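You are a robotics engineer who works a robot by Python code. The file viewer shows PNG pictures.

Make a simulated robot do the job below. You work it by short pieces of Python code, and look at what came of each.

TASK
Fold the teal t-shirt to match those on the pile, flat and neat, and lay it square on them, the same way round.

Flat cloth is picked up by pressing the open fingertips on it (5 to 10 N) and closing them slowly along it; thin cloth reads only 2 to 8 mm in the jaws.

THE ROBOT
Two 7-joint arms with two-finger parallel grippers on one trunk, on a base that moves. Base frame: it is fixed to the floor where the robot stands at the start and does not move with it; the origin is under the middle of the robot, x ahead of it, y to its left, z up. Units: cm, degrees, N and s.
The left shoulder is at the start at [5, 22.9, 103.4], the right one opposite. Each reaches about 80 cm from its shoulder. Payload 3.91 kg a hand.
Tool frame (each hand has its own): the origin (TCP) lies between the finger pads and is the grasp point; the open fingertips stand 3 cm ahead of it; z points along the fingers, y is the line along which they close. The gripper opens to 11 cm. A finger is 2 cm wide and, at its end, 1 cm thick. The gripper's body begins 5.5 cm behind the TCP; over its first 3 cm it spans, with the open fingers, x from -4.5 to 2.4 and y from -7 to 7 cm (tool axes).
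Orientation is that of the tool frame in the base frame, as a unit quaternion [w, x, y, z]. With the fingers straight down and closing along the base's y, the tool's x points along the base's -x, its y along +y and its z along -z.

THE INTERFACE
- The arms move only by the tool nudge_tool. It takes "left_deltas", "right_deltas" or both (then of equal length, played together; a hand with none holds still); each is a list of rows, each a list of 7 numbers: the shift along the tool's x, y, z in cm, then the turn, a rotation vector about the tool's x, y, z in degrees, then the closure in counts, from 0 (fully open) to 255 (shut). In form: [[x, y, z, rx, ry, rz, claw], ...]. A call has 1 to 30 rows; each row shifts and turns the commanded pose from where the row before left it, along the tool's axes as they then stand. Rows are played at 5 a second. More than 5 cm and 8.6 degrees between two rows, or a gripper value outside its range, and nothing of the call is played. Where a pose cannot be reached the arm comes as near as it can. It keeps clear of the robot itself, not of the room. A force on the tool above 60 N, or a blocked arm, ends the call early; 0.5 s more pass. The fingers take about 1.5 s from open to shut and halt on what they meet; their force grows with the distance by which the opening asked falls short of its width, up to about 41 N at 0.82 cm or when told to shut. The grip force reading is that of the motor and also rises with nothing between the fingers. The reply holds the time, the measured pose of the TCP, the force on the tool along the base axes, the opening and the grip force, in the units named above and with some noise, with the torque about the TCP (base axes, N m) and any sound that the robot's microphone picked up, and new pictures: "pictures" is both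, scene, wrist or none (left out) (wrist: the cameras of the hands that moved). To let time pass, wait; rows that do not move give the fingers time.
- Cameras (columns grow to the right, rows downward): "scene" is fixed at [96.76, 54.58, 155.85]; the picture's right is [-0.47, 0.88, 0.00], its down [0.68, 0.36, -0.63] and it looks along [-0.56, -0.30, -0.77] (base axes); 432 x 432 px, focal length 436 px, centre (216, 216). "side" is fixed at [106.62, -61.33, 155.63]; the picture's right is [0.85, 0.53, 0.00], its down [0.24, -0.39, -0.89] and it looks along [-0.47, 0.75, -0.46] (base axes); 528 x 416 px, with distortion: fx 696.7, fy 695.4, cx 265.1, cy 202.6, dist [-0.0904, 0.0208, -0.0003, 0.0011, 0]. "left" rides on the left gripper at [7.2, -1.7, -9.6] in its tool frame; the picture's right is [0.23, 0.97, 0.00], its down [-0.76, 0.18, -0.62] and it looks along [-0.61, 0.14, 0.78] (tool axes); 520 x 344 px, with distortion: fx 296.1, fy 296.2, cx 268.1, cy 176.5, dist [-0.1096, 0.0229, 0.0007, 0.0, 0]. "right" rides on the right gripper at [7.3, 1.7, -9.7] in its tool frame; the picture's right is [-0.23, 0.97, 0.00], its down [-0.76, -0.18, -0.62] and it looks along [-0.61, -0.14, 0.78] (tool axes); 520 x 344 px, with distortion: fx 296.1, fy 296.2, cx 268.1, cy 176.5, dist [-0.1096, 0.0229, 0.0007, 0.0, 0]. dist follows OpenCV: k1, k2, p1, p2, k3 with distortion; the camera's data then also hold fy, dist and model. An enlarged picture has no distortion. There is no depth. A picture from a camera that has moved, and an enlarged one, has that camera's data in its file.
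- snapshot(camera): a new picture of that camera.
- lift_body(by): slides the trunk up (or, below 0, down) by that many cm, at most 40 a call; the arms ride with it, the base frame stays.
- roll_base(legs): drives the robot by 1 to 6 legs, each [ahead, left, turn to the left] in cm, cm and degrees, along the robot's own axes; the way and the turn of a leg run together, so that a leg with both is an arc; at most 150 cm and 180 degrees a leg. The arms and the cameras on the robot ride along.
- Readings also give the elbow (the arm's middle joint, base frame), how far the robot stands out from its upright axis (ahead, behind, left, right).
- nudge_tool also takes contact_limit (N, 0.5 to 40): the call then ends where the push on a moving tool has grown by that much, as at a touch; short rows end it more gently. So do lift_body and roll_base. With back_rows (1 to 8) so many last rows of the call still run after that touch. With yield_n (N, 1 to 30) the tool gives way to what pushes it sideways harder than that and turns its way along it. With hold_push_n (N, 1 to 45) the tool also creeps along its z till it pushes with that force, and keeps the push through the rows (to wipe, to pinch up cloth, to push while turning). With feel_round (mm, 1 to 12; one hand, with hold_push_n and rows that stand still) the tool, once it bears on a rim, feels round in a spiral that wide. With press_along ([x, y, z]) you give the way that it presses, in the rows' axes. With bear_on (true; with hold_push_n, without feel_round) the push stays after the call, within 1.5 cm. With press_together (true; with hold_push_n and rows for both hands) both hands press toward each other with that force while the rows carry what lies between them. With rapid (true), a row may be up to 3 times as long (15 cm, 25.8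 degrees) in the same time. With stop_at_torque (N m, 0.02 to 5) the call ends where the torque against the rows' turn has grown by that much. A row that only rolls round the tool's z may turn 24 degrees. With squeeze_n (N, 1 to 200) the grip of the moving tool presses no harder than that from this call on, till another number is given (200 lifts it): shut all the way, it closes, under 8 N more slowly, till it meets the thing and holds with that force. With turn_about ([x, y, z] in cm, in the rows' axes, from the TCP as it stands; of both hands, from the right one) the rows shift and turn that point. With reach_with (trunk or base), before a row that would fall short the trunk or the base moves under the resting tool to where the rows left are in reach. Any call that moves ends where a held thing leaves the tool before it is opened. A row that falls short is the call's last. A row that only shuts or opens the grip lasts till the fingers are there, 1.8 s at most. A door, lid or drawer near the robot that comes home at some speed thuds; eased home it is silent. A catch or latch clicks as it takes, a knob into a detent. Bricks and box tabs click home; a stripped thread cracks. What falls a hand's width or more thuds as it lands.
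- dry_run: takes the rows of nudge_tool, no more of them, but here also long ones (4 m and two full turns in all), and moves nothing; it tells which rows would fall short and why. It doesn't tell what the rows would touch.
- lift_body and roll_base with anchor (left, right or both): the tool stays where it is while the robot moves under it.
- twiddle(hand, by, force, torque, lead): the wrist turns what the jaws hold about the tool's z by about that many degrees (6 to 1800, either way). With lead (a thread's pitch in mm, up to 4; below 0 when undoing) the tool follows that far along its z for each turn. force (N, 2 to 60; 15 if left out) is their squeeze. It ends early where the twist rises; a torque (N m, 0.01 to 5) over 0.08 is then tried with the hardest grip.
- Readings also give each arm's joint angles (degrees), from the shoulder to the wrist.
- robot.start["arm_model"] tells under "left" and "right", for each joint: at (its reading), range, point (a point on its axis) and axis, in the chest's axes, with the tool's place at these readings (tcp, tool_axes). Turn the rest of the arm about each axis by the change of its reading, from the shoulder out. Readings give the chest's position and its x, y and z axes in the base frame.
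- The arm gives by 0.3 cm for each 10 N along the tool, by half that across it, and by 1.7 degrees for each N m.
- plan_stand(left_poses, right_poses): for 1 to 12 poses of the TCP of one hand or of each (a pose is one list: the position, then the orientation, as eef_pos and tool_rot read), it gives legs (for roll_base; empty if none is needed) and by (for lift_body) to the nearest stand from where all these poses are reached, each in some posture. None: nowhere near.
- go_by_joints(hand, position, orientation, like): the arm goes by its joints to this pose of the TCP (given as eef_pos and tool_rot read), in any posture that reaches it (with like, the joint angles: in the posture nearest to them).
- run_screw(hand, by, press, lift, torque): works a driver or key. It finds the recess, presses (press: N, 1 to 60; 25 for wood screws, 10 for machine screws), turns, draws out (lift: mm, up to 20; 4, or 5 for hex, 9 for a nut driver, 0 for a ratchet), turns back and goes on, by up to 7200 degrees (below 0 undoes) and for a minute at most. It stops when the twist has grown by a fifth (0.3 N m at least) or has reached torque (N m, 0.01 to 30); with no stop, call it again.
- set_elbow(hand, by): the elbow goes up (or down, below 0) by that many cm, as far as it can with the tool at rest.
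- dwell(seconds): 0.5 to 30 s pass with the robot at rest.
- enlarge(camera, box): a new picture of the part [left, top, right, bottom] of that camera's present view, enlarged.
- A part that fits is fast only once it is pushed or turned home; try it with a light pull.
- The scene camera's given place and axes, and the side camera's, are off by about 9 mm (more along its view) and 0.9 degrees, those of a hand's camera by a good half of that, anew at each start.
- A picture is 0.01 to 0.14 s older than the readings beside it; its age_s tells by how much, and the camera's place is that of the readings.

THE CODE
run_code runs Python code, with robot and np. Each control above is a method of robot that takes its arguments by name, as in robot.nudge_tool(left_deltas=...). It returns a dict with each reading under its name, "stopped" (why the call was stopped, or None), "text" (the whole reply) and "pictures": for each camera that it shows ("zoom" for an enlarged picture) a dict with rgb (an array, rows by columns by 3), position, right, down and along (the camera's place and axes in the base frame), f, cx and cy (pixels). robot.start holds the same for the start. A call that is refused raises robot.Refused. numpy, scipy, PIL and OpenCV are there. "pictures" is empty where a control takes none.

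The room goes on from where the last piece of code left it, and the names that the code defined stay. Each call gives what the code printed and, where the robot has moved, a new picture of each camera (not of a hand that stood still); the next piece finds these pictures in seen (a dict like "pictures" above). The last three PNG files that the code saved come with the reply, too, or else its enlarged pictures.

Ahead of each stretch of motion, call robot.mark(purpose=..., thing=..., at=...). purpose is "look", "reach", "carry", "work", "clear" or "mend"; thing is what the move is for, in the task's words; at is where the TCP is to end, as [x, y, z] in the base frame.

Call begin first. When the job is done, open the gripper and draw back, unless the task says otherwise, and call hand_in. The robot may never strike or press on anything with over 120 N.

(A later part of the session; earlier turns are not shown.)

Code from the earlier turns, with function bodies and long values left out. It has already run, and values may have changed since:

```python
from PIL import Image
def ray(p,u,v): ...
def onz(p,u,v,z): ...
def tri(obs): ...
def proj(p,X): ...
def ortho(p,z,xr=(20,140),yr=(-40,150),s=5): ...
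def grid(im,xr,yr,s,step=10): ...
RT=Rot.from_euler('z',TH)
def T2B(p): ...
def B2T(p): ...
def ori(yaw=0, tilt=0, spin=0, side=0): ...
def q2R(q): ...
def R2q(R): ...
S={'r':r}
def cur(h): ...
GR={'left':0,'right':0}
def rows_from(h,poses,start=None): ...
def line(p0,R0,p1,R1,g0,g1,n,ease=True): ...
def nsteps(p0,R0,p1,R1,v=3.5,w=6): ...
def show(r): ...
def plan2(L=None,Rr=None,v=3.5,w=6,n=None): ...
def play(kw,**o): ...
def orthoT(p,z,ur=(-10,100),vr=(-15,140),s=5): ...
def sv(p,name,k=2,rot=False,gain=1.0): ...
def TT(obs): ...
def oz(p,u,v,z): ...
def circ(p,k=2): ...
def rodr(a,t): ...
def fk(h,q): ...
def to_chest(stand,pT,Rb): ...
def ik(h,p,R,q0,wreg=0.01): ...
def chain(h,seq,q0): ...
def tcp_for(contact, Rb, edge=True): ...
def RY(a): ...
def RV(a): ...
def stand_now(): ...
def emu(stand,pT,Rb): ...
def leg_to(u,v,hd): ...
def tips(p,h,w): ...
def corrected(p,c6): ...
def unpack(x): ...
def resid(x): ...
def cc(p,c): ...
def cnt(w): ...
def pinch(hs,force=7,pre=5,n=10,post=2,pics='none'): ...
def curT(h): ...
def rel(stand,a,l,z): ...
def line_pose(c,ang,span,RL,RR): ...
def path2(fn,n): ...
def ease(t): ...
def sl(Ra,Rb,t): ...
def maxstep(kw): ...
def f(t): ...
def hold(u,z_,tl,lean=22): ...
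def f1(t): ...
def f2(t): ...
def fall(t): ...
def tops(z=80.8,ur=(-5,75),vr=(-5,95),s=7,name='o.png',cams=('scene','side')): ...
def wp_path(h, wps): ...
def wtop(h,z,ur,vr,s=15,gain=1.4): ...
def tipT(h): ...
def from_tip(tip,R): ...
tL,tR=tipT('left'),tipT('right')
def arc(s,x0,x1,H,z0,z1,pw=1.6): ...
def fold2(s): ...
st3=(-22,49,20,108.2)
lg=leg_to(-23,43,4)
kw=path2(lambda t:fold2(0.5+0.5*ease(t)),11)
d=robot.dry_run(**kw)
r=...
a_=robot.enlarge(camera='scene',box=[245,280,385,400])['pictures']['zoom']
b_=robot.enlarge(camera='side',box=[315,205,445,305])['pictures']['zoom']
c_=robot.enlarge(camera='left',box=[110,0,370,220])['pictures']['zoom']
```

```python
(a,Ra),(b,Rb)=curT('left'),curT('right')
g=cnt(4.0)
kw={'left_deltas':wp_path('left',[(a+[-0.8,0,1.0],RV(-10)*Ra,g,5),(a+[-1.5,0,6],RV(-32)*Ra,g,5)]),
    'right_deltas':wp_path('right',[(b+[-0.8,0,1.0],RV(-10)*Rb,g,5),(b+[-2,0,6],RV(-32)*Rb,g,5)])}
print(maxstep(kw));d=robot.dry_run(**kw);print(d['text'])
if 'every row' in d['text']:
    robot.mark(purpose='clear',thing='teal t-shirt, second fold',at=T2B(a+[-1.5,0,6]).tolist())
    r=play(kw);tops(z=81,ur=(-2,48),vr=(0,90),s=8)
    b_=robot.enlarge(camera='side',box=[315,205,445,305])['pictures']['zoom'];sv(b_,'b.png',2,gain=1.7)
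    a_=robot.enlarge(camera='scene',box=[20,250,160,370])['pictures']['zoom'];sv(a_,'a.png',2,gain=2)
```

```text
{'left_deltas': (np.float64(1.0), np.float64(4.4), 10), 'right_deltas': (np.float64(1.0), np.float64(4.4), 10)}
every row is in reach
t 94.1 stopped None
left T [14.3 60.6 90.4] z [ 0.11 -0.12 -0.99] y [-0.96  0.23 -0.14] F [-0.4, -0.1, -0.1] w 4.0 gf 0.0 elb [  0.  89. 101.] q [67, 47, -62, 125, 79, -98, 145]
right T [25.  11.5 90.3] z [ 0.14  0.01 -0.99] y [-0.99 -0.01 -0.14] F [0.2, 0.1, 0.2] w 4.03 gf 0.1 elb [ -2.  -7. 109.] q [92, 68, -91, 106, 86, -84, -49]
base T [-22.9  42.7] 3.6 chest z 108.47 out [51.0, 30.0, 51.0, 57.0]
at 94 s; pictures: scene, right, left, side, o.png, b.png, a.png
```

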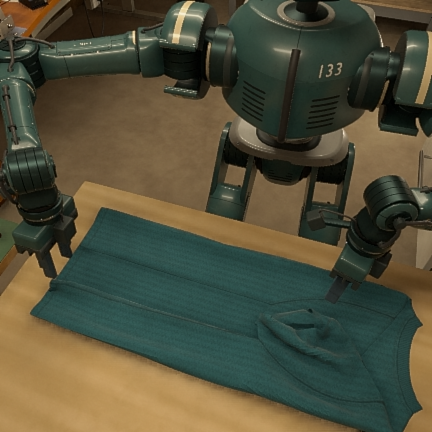

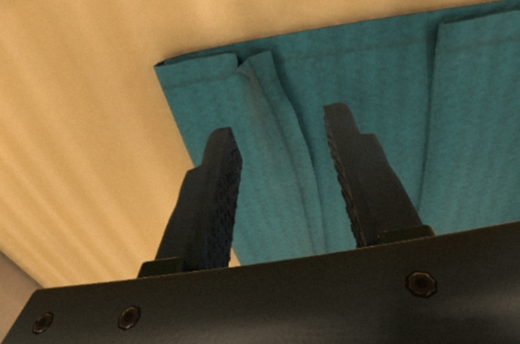

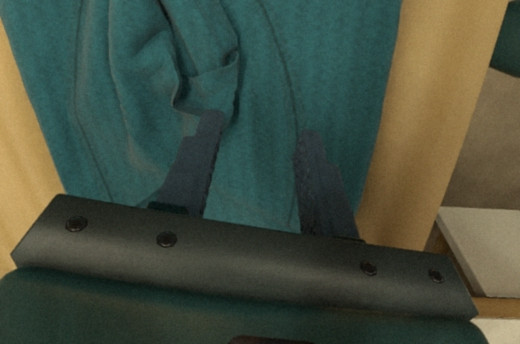

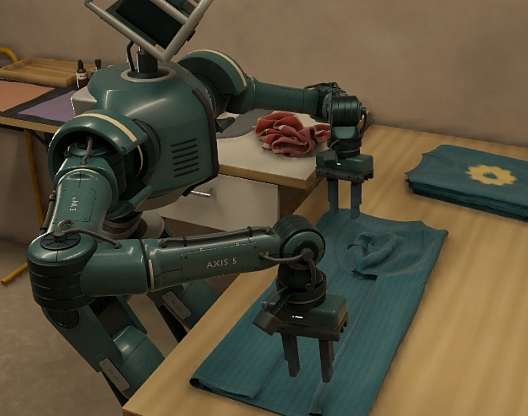

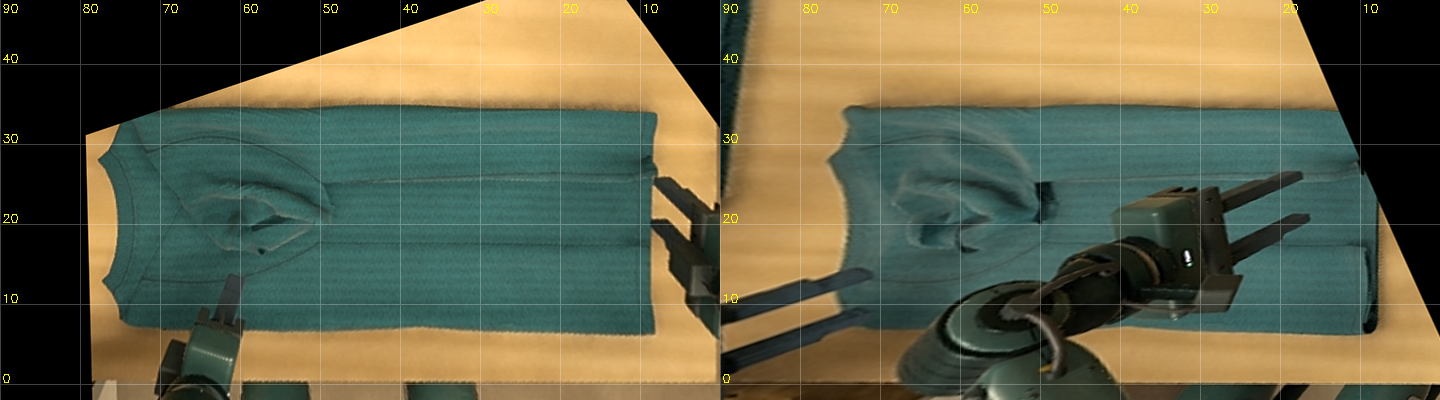

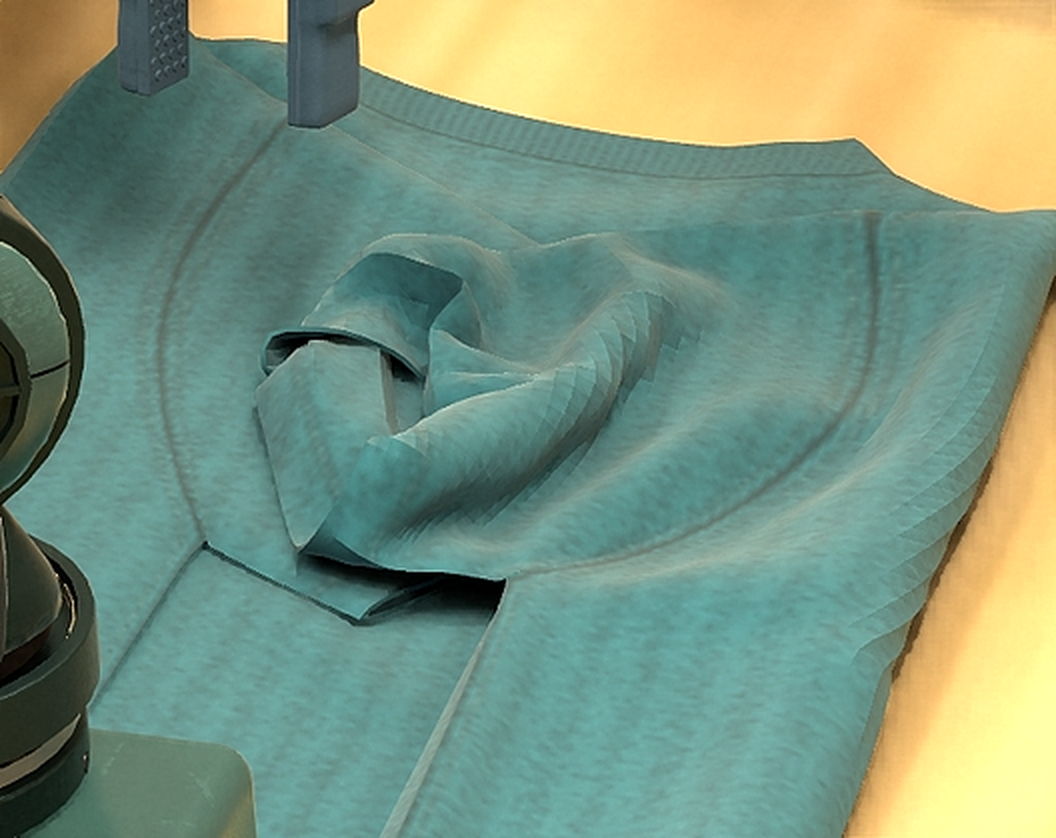

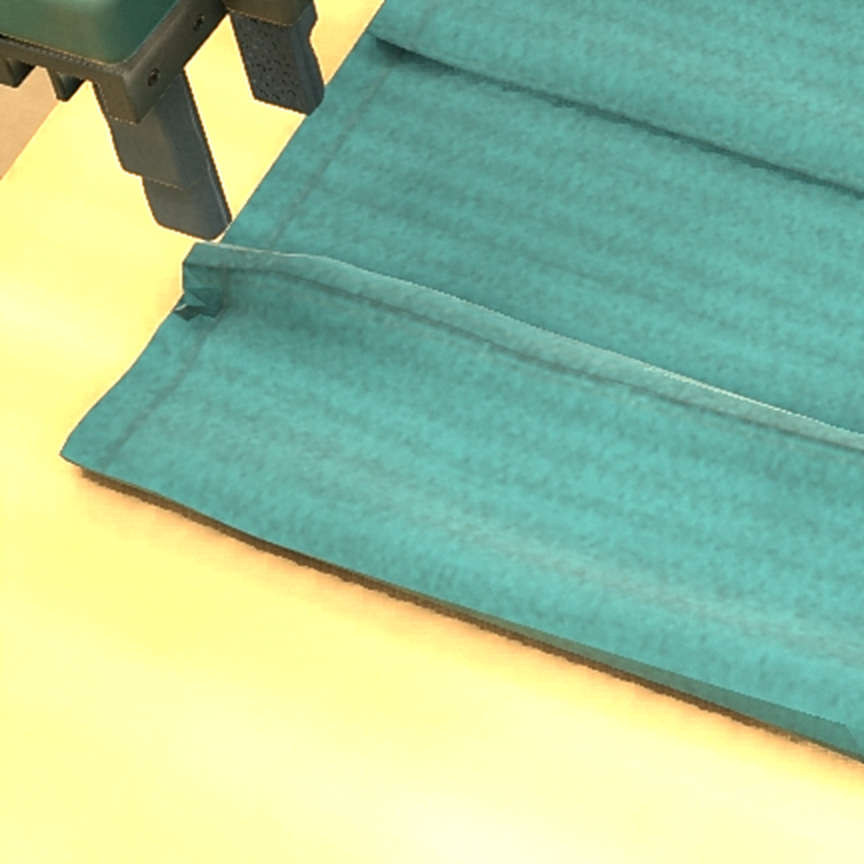

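```python
zL=robot.enlarge(camera='left',box=[90,0,270,150])['pictures']['zoom'];sv(zL,'c.png',2,gain=2.2)
zS=robot.enlarge(camera='scene',box=[265,290,365,380])['pictures']['zoom'];sv(zS,'a.png',2,gain=2)
zD=robot.enlarge(camera='side',box=[335,222,425,290])['pictures']['zoom'];sv(zD,'b.png',2,gain=1.7)
```

```text
at 94 s; pictures: c.png, a.png, b.png
```

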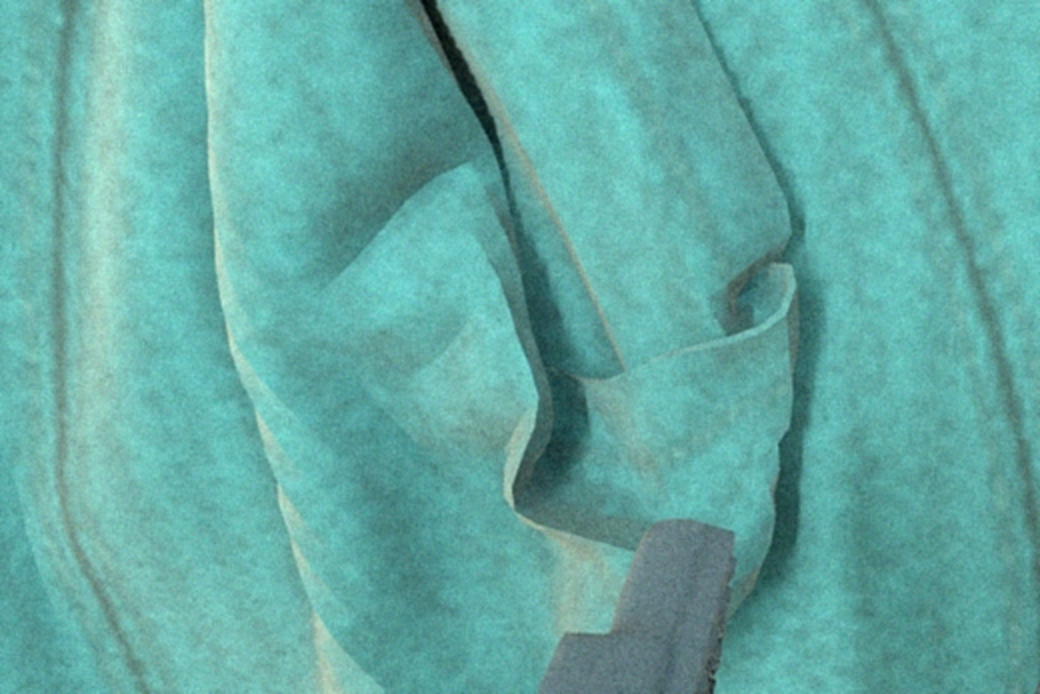

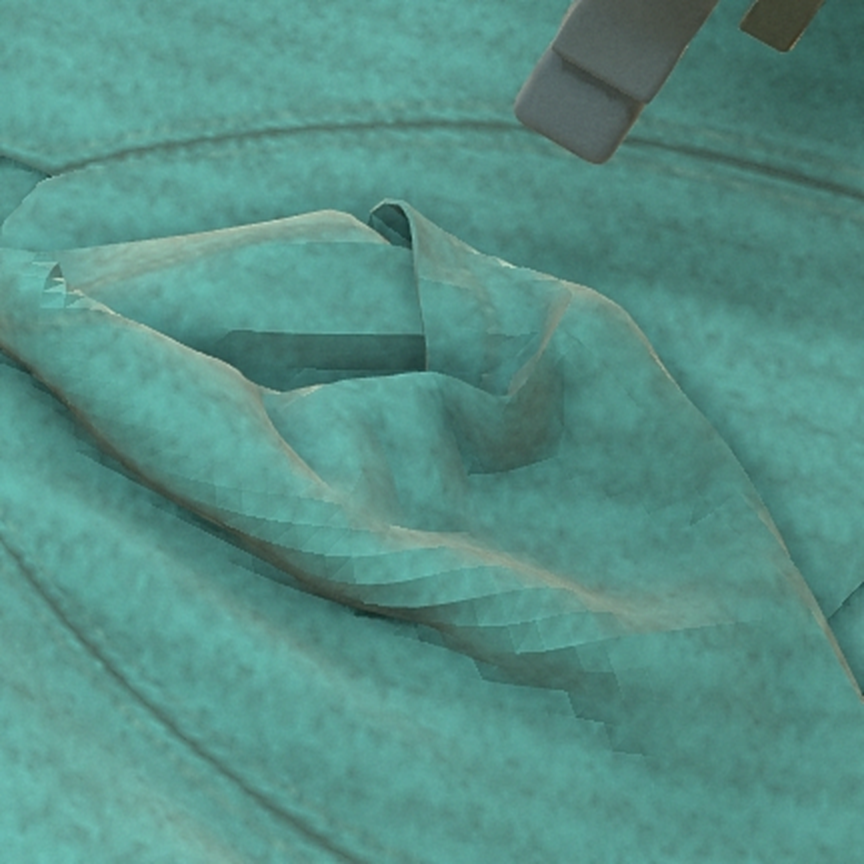

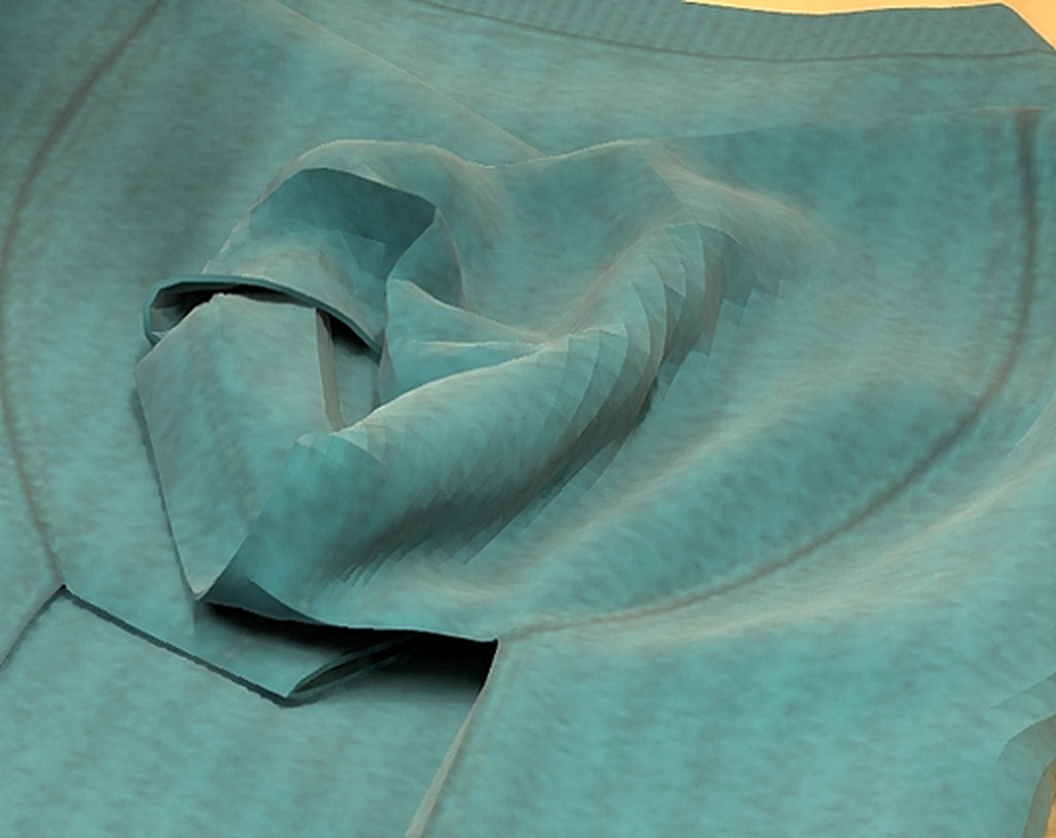

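```python
Lc,Sc,Dc=cc(zL,'left'),cc(zS,'scene'),cc(zD,'side')
for nme,s_,d_,l_ in [('A',(510,397),(435,207),(510,500)),('B',(430,372),(388,280),(535,400)),('roll',(385,202),(155,287),(790,270)),('B2',(283,395),(402,345),(470,162))]:
    print(nme,TT([(Sc,s_[0]/2,s_[1]/2),(Dc,d_[0]/2,d_[1]/2),(Lc,l_[0]/2,l_[1]/2)]),TT([(Sc,s_[0]/2,s_[1]/2),(Dc,d_[0]/2,d_[1]/2)]))
print('C',TT([(Sc,285,144),(Dc,305/2,84)]))
print('ridge',TT([(Sc,390/2,527/2),(Dc,625/2,330/2),(Lc,235/2,350/2)]))
for p in (Lc,Sc): p['rgb']=np.clip(p['rgb']*2.0,0,255).astype(np.uint8)
Image.fromarray(np.hstack([orthoT(Lc,82.3,(10,34),(46,70),24),orthoT(Sc,82.3,(10,34),(46,70),24)])).save('o.png')
```

```text
A (array([21.2, 60.2, 83.4]), [0.16, 0.05, 0.15]) (array([21.2, 60.3, 83.4]), [0.06, 0.06])
B (array([20.9, 58.7, 82.7]), [0.11, 0.08, 0.05]) (array([20.8, 58.8, 82.7]), [0.09, 0.09])
roll (array([17. , 57. , 82.4]), [0.16, 0.18, 0.3]) (array([17.1, 57.2, 82.4]), [0.0, 0.0])
B2 (array([21.8, 55.8, 82.6]), [0.39, 0.44, 0.63]) (array([22.1, 56. , 82.9]), [0.2, 0.2])
C (array([18.5, 61.1, 83.3]), [0.18, 0.18])
ridge (array([25.1, 58.2, 83.3]), [0.61, 0.39, 0.33])
at 94 s; pictures: o.png
```

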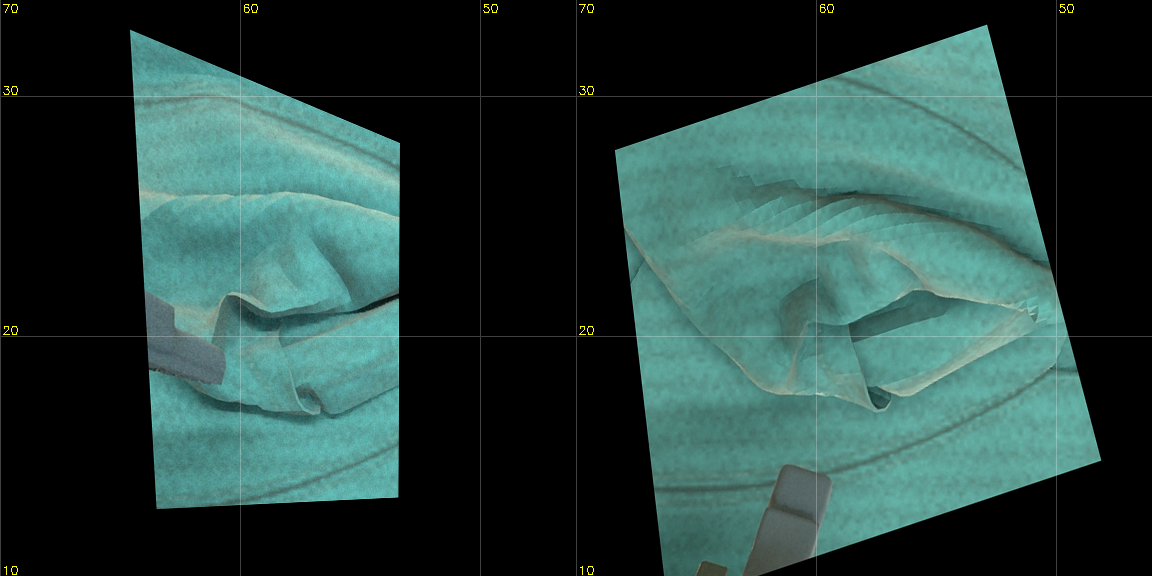

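```python
RLs=ori(76,0);RRs=ori(90,0)
kw={'left_deltas':wp_path('left',[([24,58.3,89.5],RLs,200,4),([27.6,57.4,87.5],RLs,245,2),([27.6,57.4,84.6],RLs,245,3)]),
    'right_deltas':wp_path('right',[([29,10.6,89],RRs,200,4),([30.6,10.5,87],RRs,245,2),([30.6,10.5,84.4],RRs,245,3)])}
d=robot.dry_run(**kw);print(d['text'])
robot.mark(purpose='mend',thing='teal t-shirt: smooth the rumpled sleeve and the hem corner flat',at=T2B([22.5,58.7,84]).tolist())
r=play(kw)
def spread_rows(h,w1,pre=6,n=12,post=1,frac=1.0):
    g0=GR[h];w0=11*(1-g0/255)
    return [[0]*6+[g0]]*pre+[[0,frac*(w1-w0)/2/n,0,0,0,0,cnt(w0+(w1-w0)*(i+1)/n)] for i in range(n)]+[[0]*6+[cnt(w1)]]*post
r=play({'left_deltas':spread_rows('left',11),'right_deltas':spread_rows('right',7.5)},hold_push_n=4)
zS=robot.enlarge(camera='scene',box=[255,270,375,380])['pictures']['zoom'];sv(zS,'a.png',2,gain=2)
zD=robot.enlarge(camera='side',box=[315,212,425,295])['pictures']['zoom'];sv(zD,'b.png',2,gain=1.7)
```

```text
every row is in reach
t 96.3 stopped None
left T [27.6 57.4 84.6] z [ 0.    0.01 -1.  ] y [-0.97  0.24 -0.  ] F [-0.3, 0.3, 0.2] w 0.43 gf 0.0 elb [  7.  80. 101.] q [74, 26, -75, 84, 74, -96, 128]
right T [30.7 10.4 84.4] z [ 0. -0. -1.] y [-1.  0. -0.] F [0.1, 0.1, 0.3] w 0.34 gf 0.1 elb [  4.  -3. 107.] q [86, 56, -92, 82, 88, -84, -60]
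base T [-22.9  42.7] 3.6 chest z 108.49 out [57.0, 30.0, 42.0, 53.0]
t 100.6 stopped None
left T [22.5 58.6 83.8] z [ 0. -0. -1.] y [-0.97  0.24 -0.  ] F [2.4, -2.2, 4.1] w 10.97 gf 0.1 elb [  5.  83. 100.] q [70, 33, -74, 98, 74, -97, 134]
right T [27.3 10.5 83.9] z [ 0. -0. -1.] y [-1.  0. -0.] F [0.1, 2.6, 3.7] w 7.53 gf 0.0 elb [  2.  -5. 107.] q [84, 61, -92, 92, 87, -83, -55]
base T [-22.9  42.7] 3.6 chest z 108.49 out [54.0, 30.0, 45.0, 55.0]
at 101 s; pictures: scene, right, left, side, a.png, b.png
```

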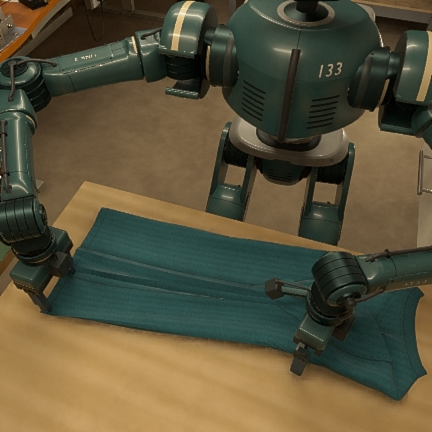

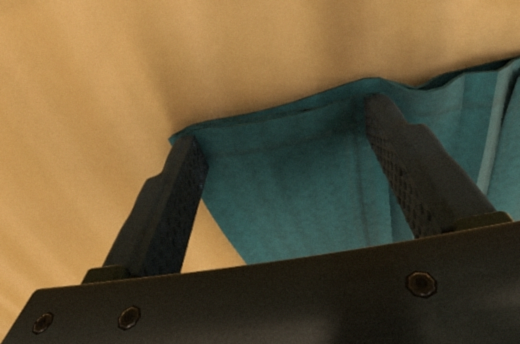

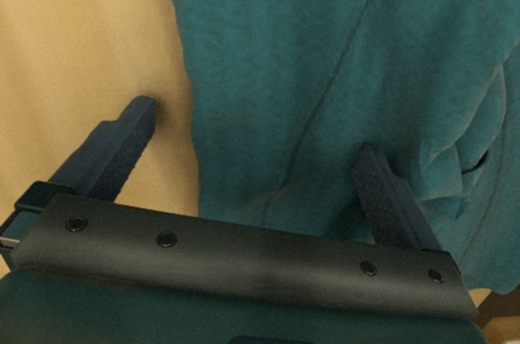

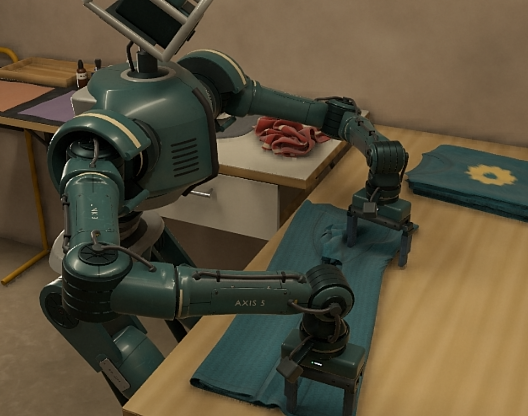

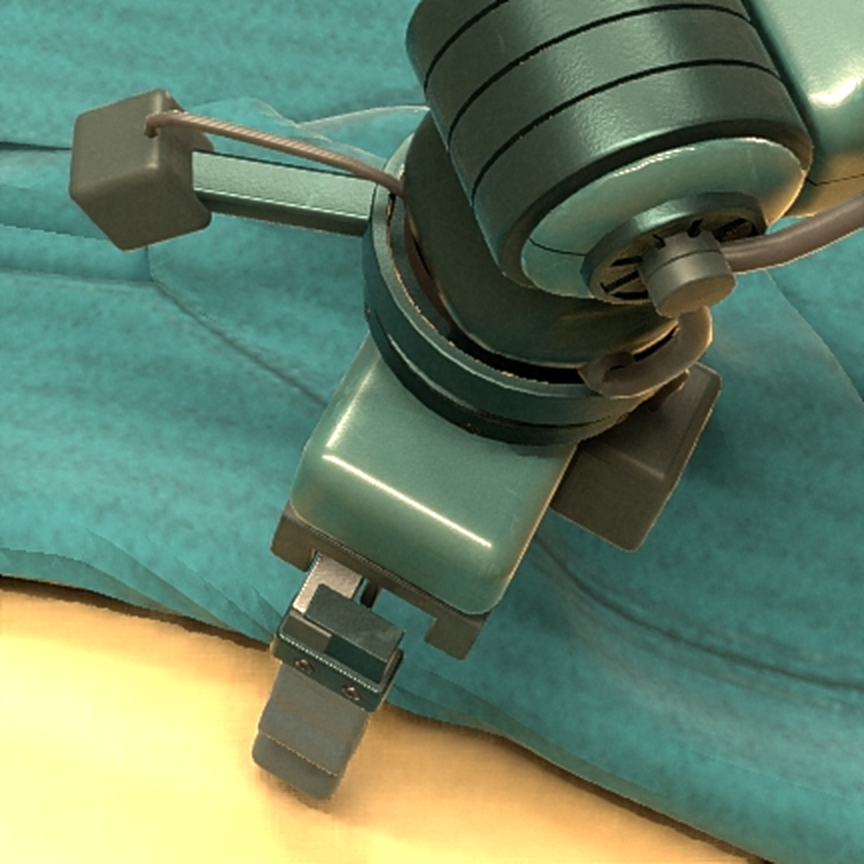

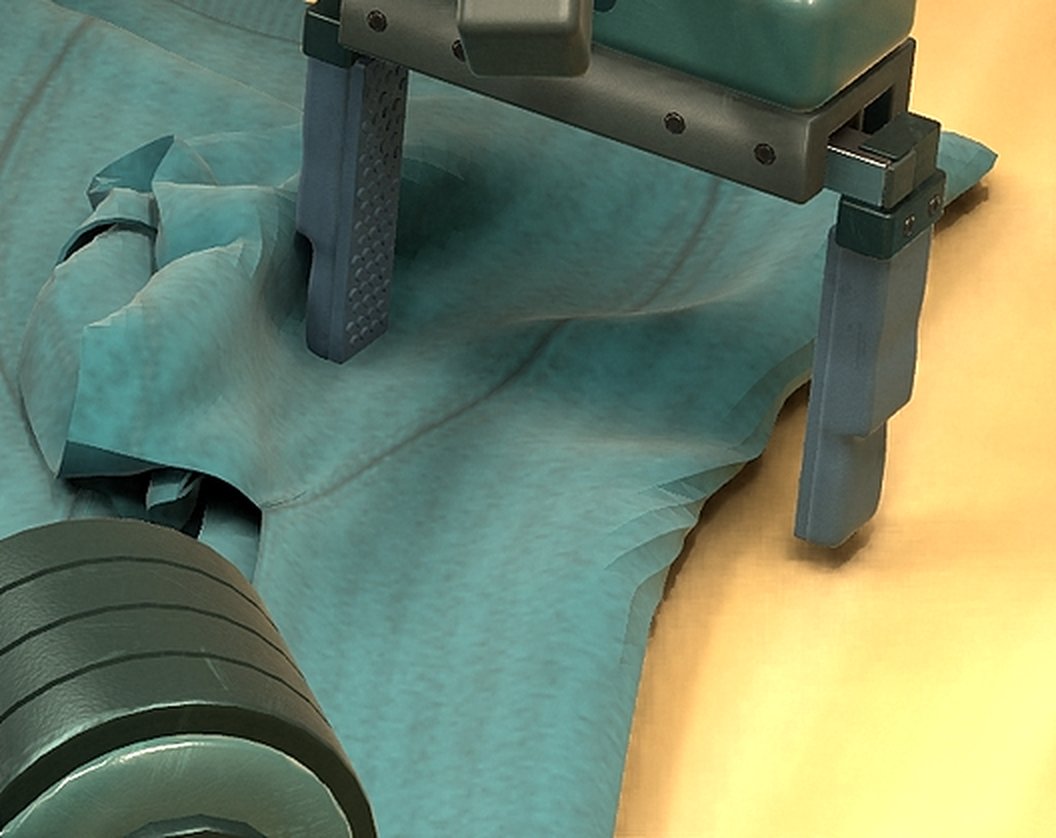

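```python
tops(z=81,ur=(-2,48),vr=(0,90),s=8)
Image.fromarray(np.hstack([wtop('left',81,(-2,40),(48,85),s=14,gain=1.8),wtop('right',81,(-2,40),(3,40),s=14,gain=1.8)])).save('a.png')
```

```text
at 101 s; pictures: o.png, a.png
```

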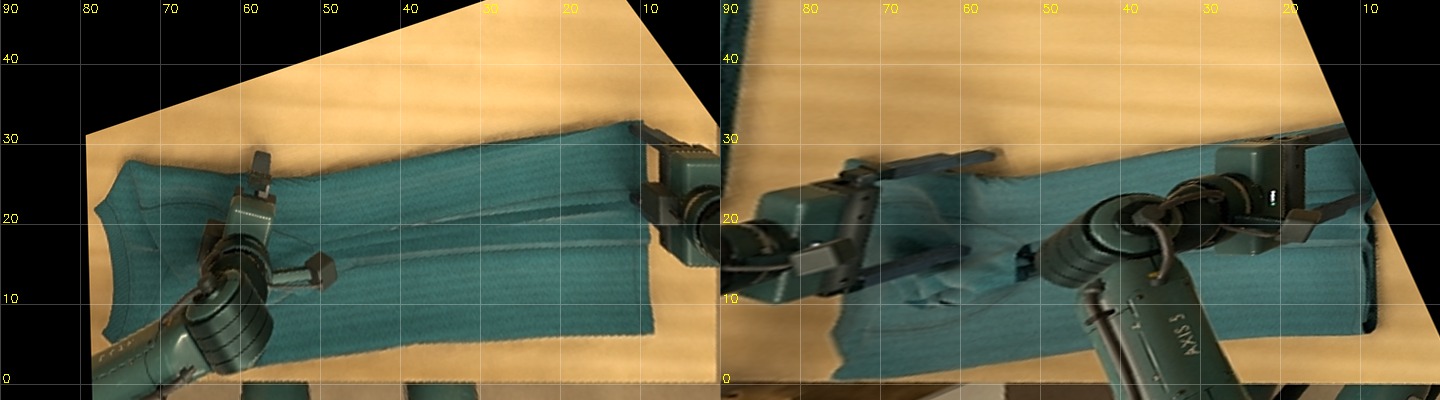

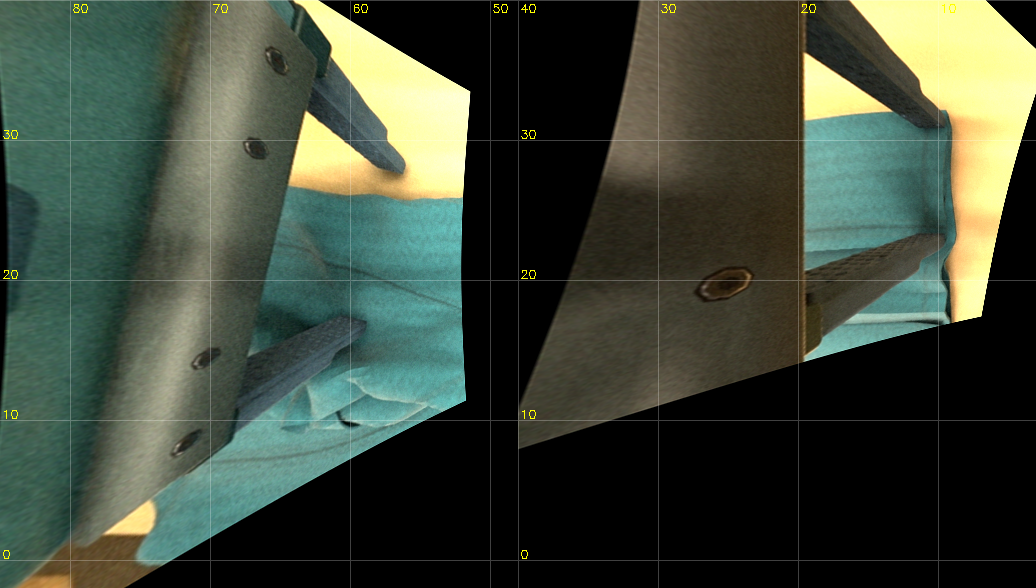

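```python
robot.mark(purpose='mend',thing='teal t-shirt: slide the strip back straight',at=T2B([32,56.3,84]).tolist())
n_=10;w=np.diff([ease(i/n_) for i in range(n_+1)])
r=play({'left_deltas':[[0,-9.6*x,0,0,0,0,GR['left']] for x in w],'right_deltas':[[0,-1.8*x,0,0,0,0,GR['right']] for x in w]},hold_push_n=4)
tops(z=81,ur=(-2,48),vr=(0,90),s=8)
```

```text
t 103.1 stopped None
left T [31.6 56.4 83.6] z [-0.  0. -1.] y [-0.97  0.24  0.  ] F [-2.1, 0.4, 4.2] w 11.0 gf 0.1 elb [  9.  76. 101.] q [74, 18, -74, 69, 72, -95, 120]
right T [28.9 10.5 83.9] z [ 0.   -0.01 -1.  ] y [-1.    0.01 -0.  ] F [-1.8, 0.2, 4.4] w 7.53 gf 0.1 elb [  3.  -4. 107.] q [84, 58, -92, 87, 87, -83, -57]
base T [-22.9  42.7] 3.6 chest z 108.47 out [62.0, 30.0, 38.0, 54.0]
at 103 s; pictures: scene, right, left, side, o.png
```

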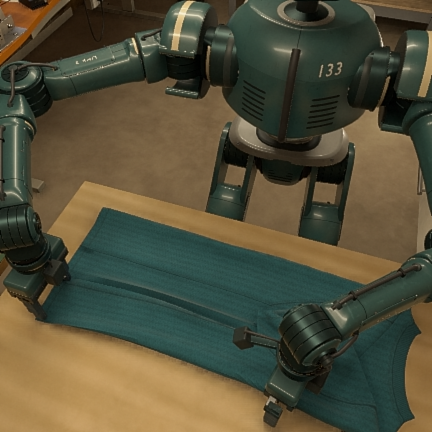

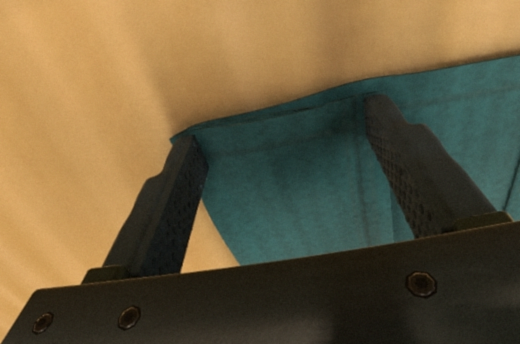

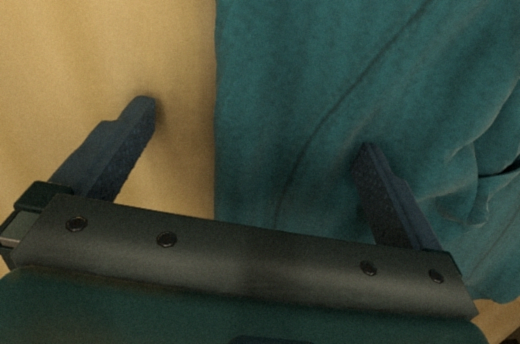

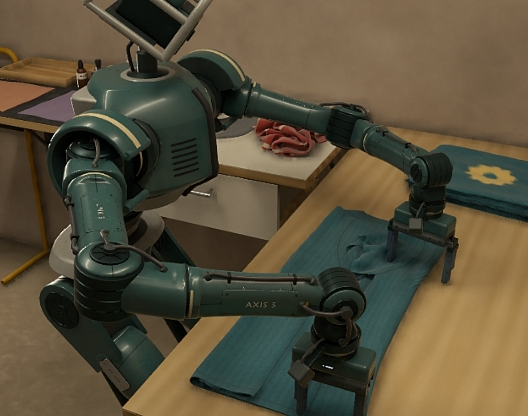

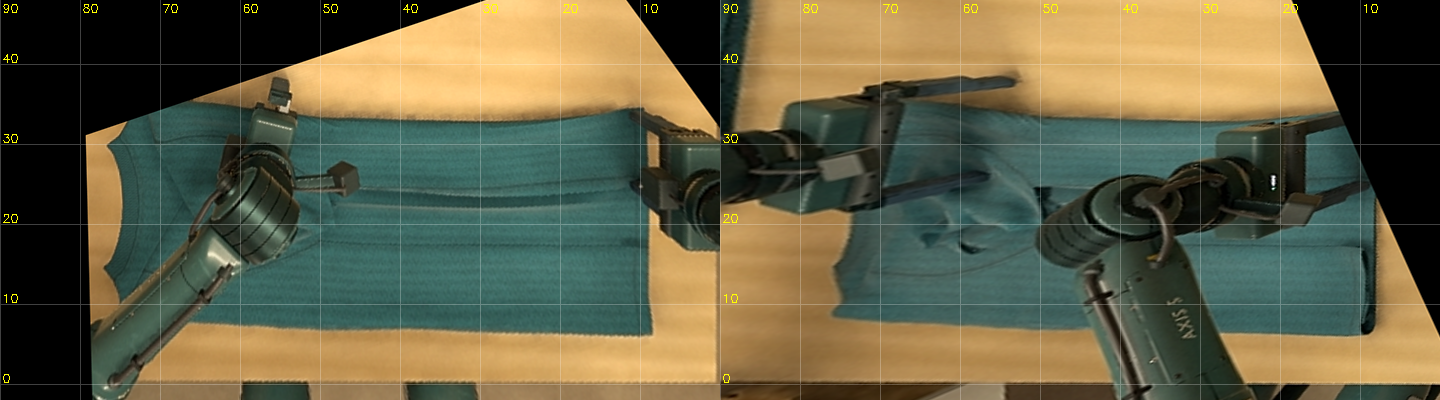

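```python
(a,Ra),(b,Rb)=curT('left'),curT('right')
kw={'left_deltas':wp_path('left',[(a+[0,0,4],Ra,0,2),([21,61,95],ori(84),cnt(4),5)]),
    'right_deltas':wp_path('right',[(b+[0,0,4],Rb,GR['right'],2),([27,22,95],ori(90),cnt(6),5)])}
robot.mark(purpose='mend',thing='teal t-shirt, sleeve and crease',at=T2B([21,61,95]).tolist())
r=play(kw);tops(z=81,ur=(-2,48),vr=(0,90),s=8)
zL=robot.enlarge(camera='left',box=[130,0,370,180])['pictures']['zoom'];sv(zL,'c.png',2,gain=2.0)
zS=robot.enlarge(camera='scene',box=[30,220,300,400])['pictures']['zoom'];sv(zS,'a.png',2.3,gain=2)
```

```text
t 105.1 stopped None
left T [21.1 60.9 94.7] z [ 0.01 -0.   -1.  ] y [-0.99  0.11 -0.01] F [0.2, 0.3, 0.1] w 3.97 gf 0.0 elb [  5.  86. 108.] q [88, 39, -77, 103, 91, -101, 144]
right T [27.1 21.9 94.8] z [-0.  0. -1.] y [-1. -0.  0.] F [0.2, 0.1, 0.4] w 5.98 gf 0.0 elb [  7.   0. 110.] q [95, 48, -87, 95, 94, -97, -39]
base T [-22.9  42.7] 3.6 chest z 108.25 out [54.0, 30.0, 47.0, 51.0]
at 105 s; pictures: scene, right, left, side, o.png, c.png, a.png
```

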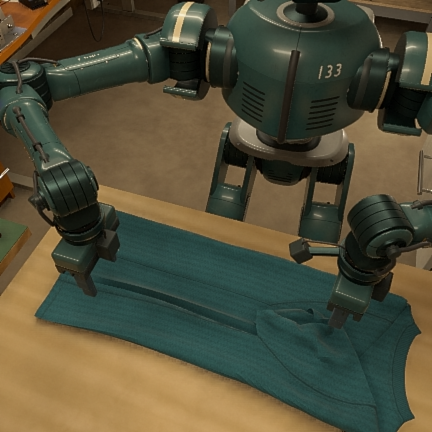

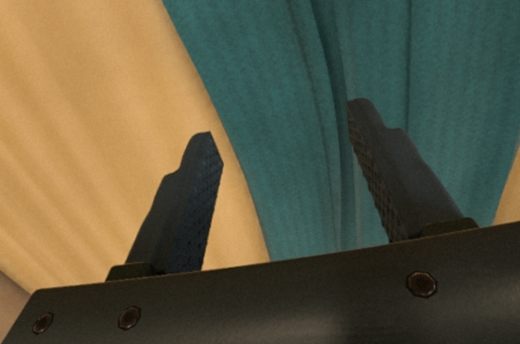

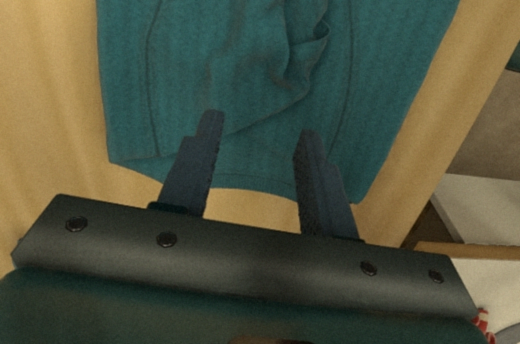

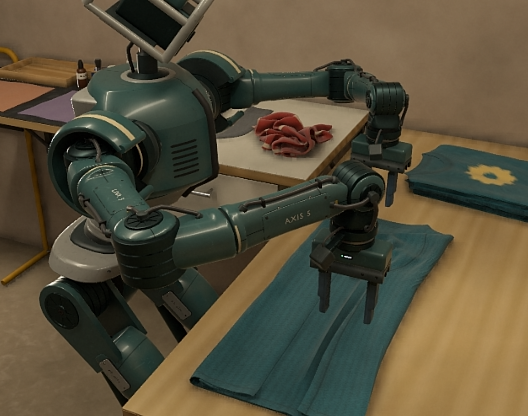

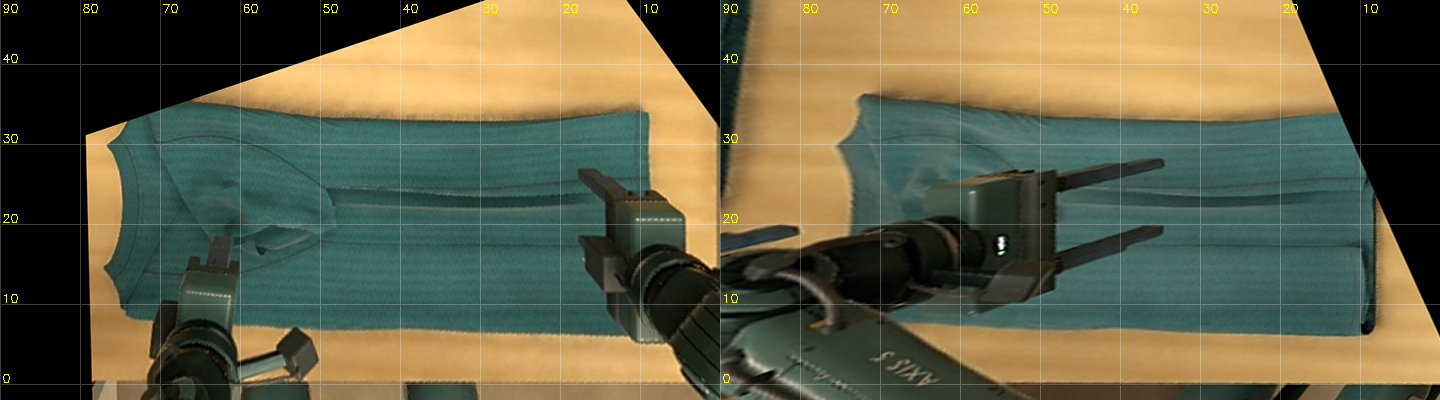

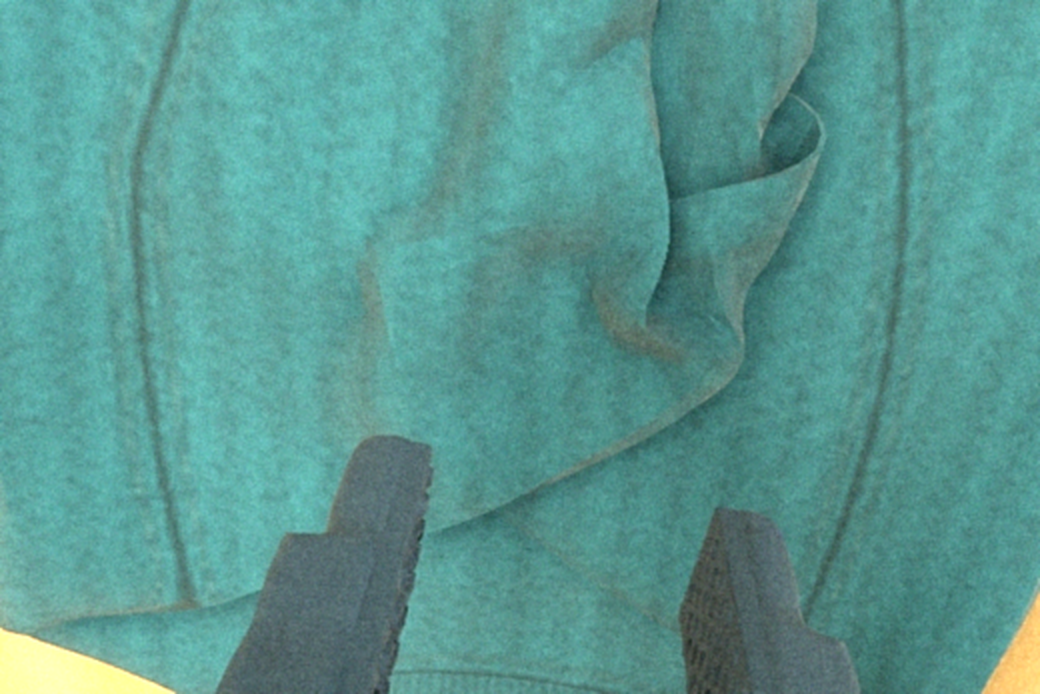

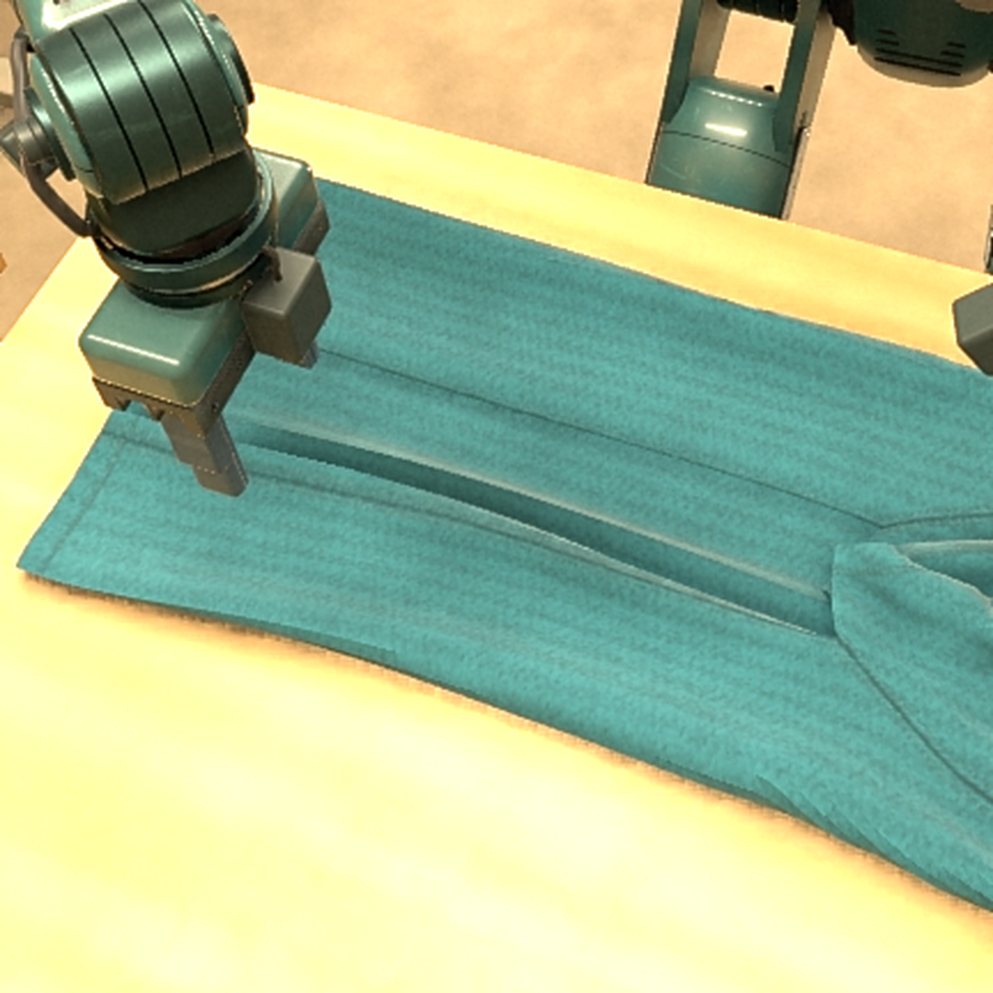

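```python
zS=robot.enlarge(camera='scene',box=[250,285,370,385])['pictures']['zoom'];sv(zS,'a.png',2,gain=2)
zR=robot.enlarge(camera='right',box=[230,0,450,250])['pictures']['zoom'];sv(zR,'b.png',1.6,gain=2)
zD=robot.enlarge(camera='side',box=[250,280,410,416])['pictures']['zoom'];sv(zD,'c.png',1.8,gain=1.8)
```

```text
at 105 s; pictures: a.png, b.png, c.png
```

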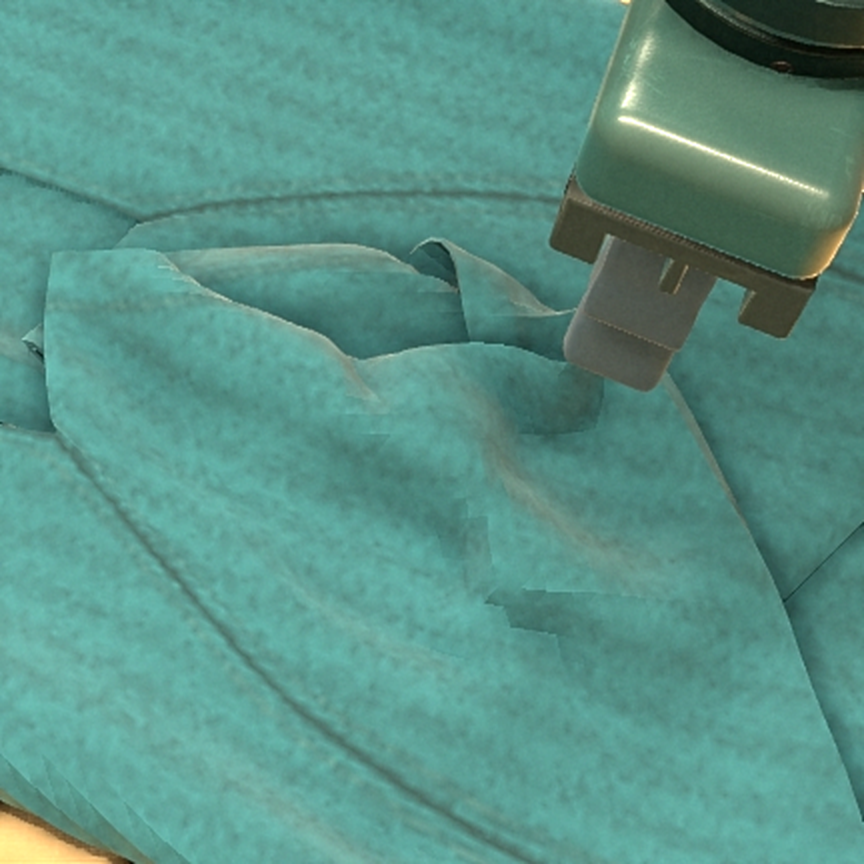

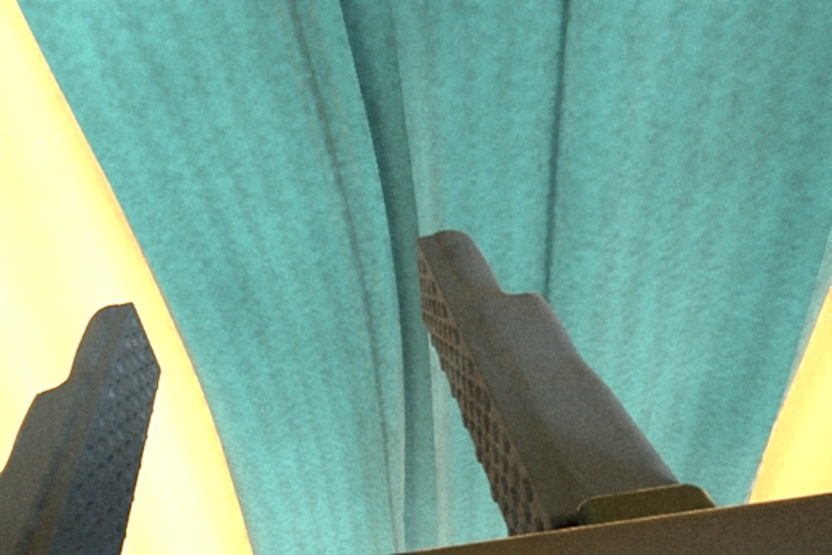

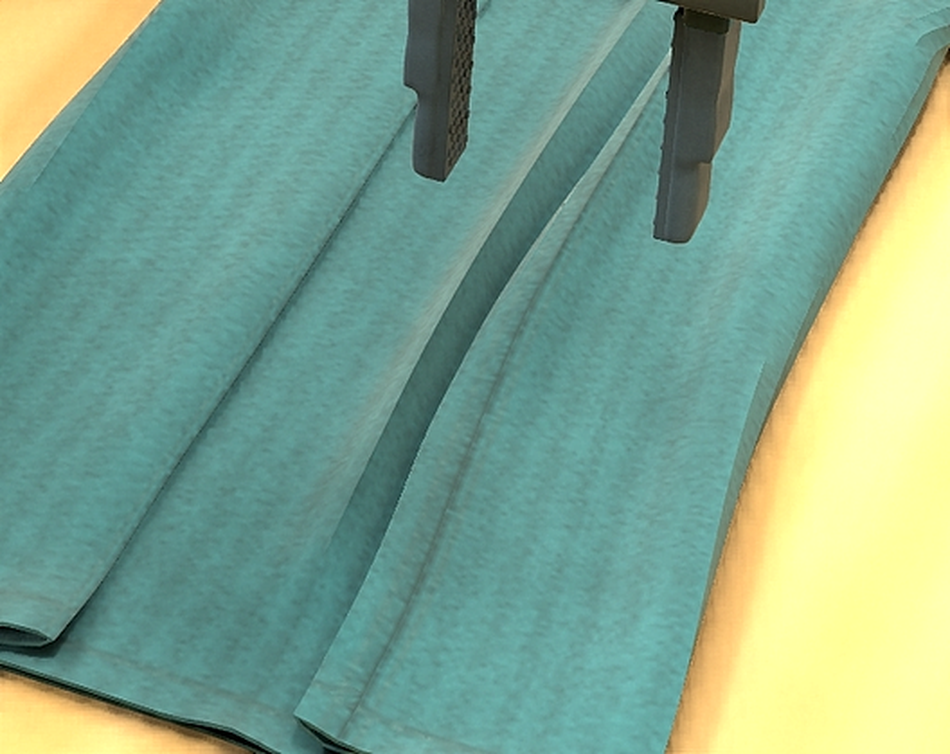

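```python
RL0=ori(0);RR0=ori(180)
kw={'left_deltas':wp_path('left',[([12,44,90],ori(14),0,10),([12,41,84.7],RL0,0,3)]),
    'right_deltas':wp_path('right',[([29.3,38,90],ori(166),0,10),([29.3,41,84.7],RR0,0,3)])}
print(maxstep(kw));d=robot.dry_run(**kw);print(d['text'])
if 'every row' in d['text']:
    robot.mark(purpose='mend',thing='teal t-shirt: pull the crease flat',at=T2B([31.5,41,83.8]).tolist())
    r=play(kw)
    r=play({'left_deltas':[[0]*7]*12,'right_deltas':[[0]*7]*6+[[0.46,0,0,0,0,0,0]]*5+[[0]*7]},hold_push_n=5)
    tops(z=81,ur=(-2,48),vr=(0,90),s=8)
```

```text
{'left_deltas': (np.float64(2.0), np.float64(7.0), 13), 'right_deltas': (np.float64(2.0), np.float64(7.6), 13)}
every row is in reach
t 108.1 stopped None
left T [12.  41.  84.9] z [-0.  0. -1.] y [0. 1. 0.] F [-0.3, 0.3, 0.2] w 10.97 gf 0.1 elb [ 11.  71. 103.] q [80, 9, -89, 104, 80, -92, 91]
right T [29.3 41.  84.8] z [-0.  0. -1.] y [ 0.01 -1.   -0.  ] F [0.1, 0.1, 0.4] w 10.97 gf 0.0 elb [ 14.  15. 106.] q [85, 17, -91, 76, 86, -86, -118]
base T [-22.9  42.7] 3.6 chest z 108.48 out [62.0, 30.0, 31.0, 36.0]
t 110.8 stopped None
left T [11.9 41.1 83.6] z [-0. -0. -1.] y [ 0.  1. -0.] F [0.1, 1.1, 4.2] w 10.97 gf 0.0 elb [ 11.  71. 102.] q [78, 9, -90, 104, 78, -91, 91]
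right T [31.4 41.1 83.9] z [-0.    0.01 -1.  ] y [ 0.01 -1.   -0.01] F [-2.9, -0.2, 5.6] w 10.97 gf 0.1 elb [ 14.  17. 105.] q [84, 14, -91, 69, 86, -85, -122]
base T [-22.9  42.7] 3.6 chest z 108.49 out [64.0, 30.0, 31.0, 35.0]
at 111 s; pictures: scene, right, left, side, o.png
```

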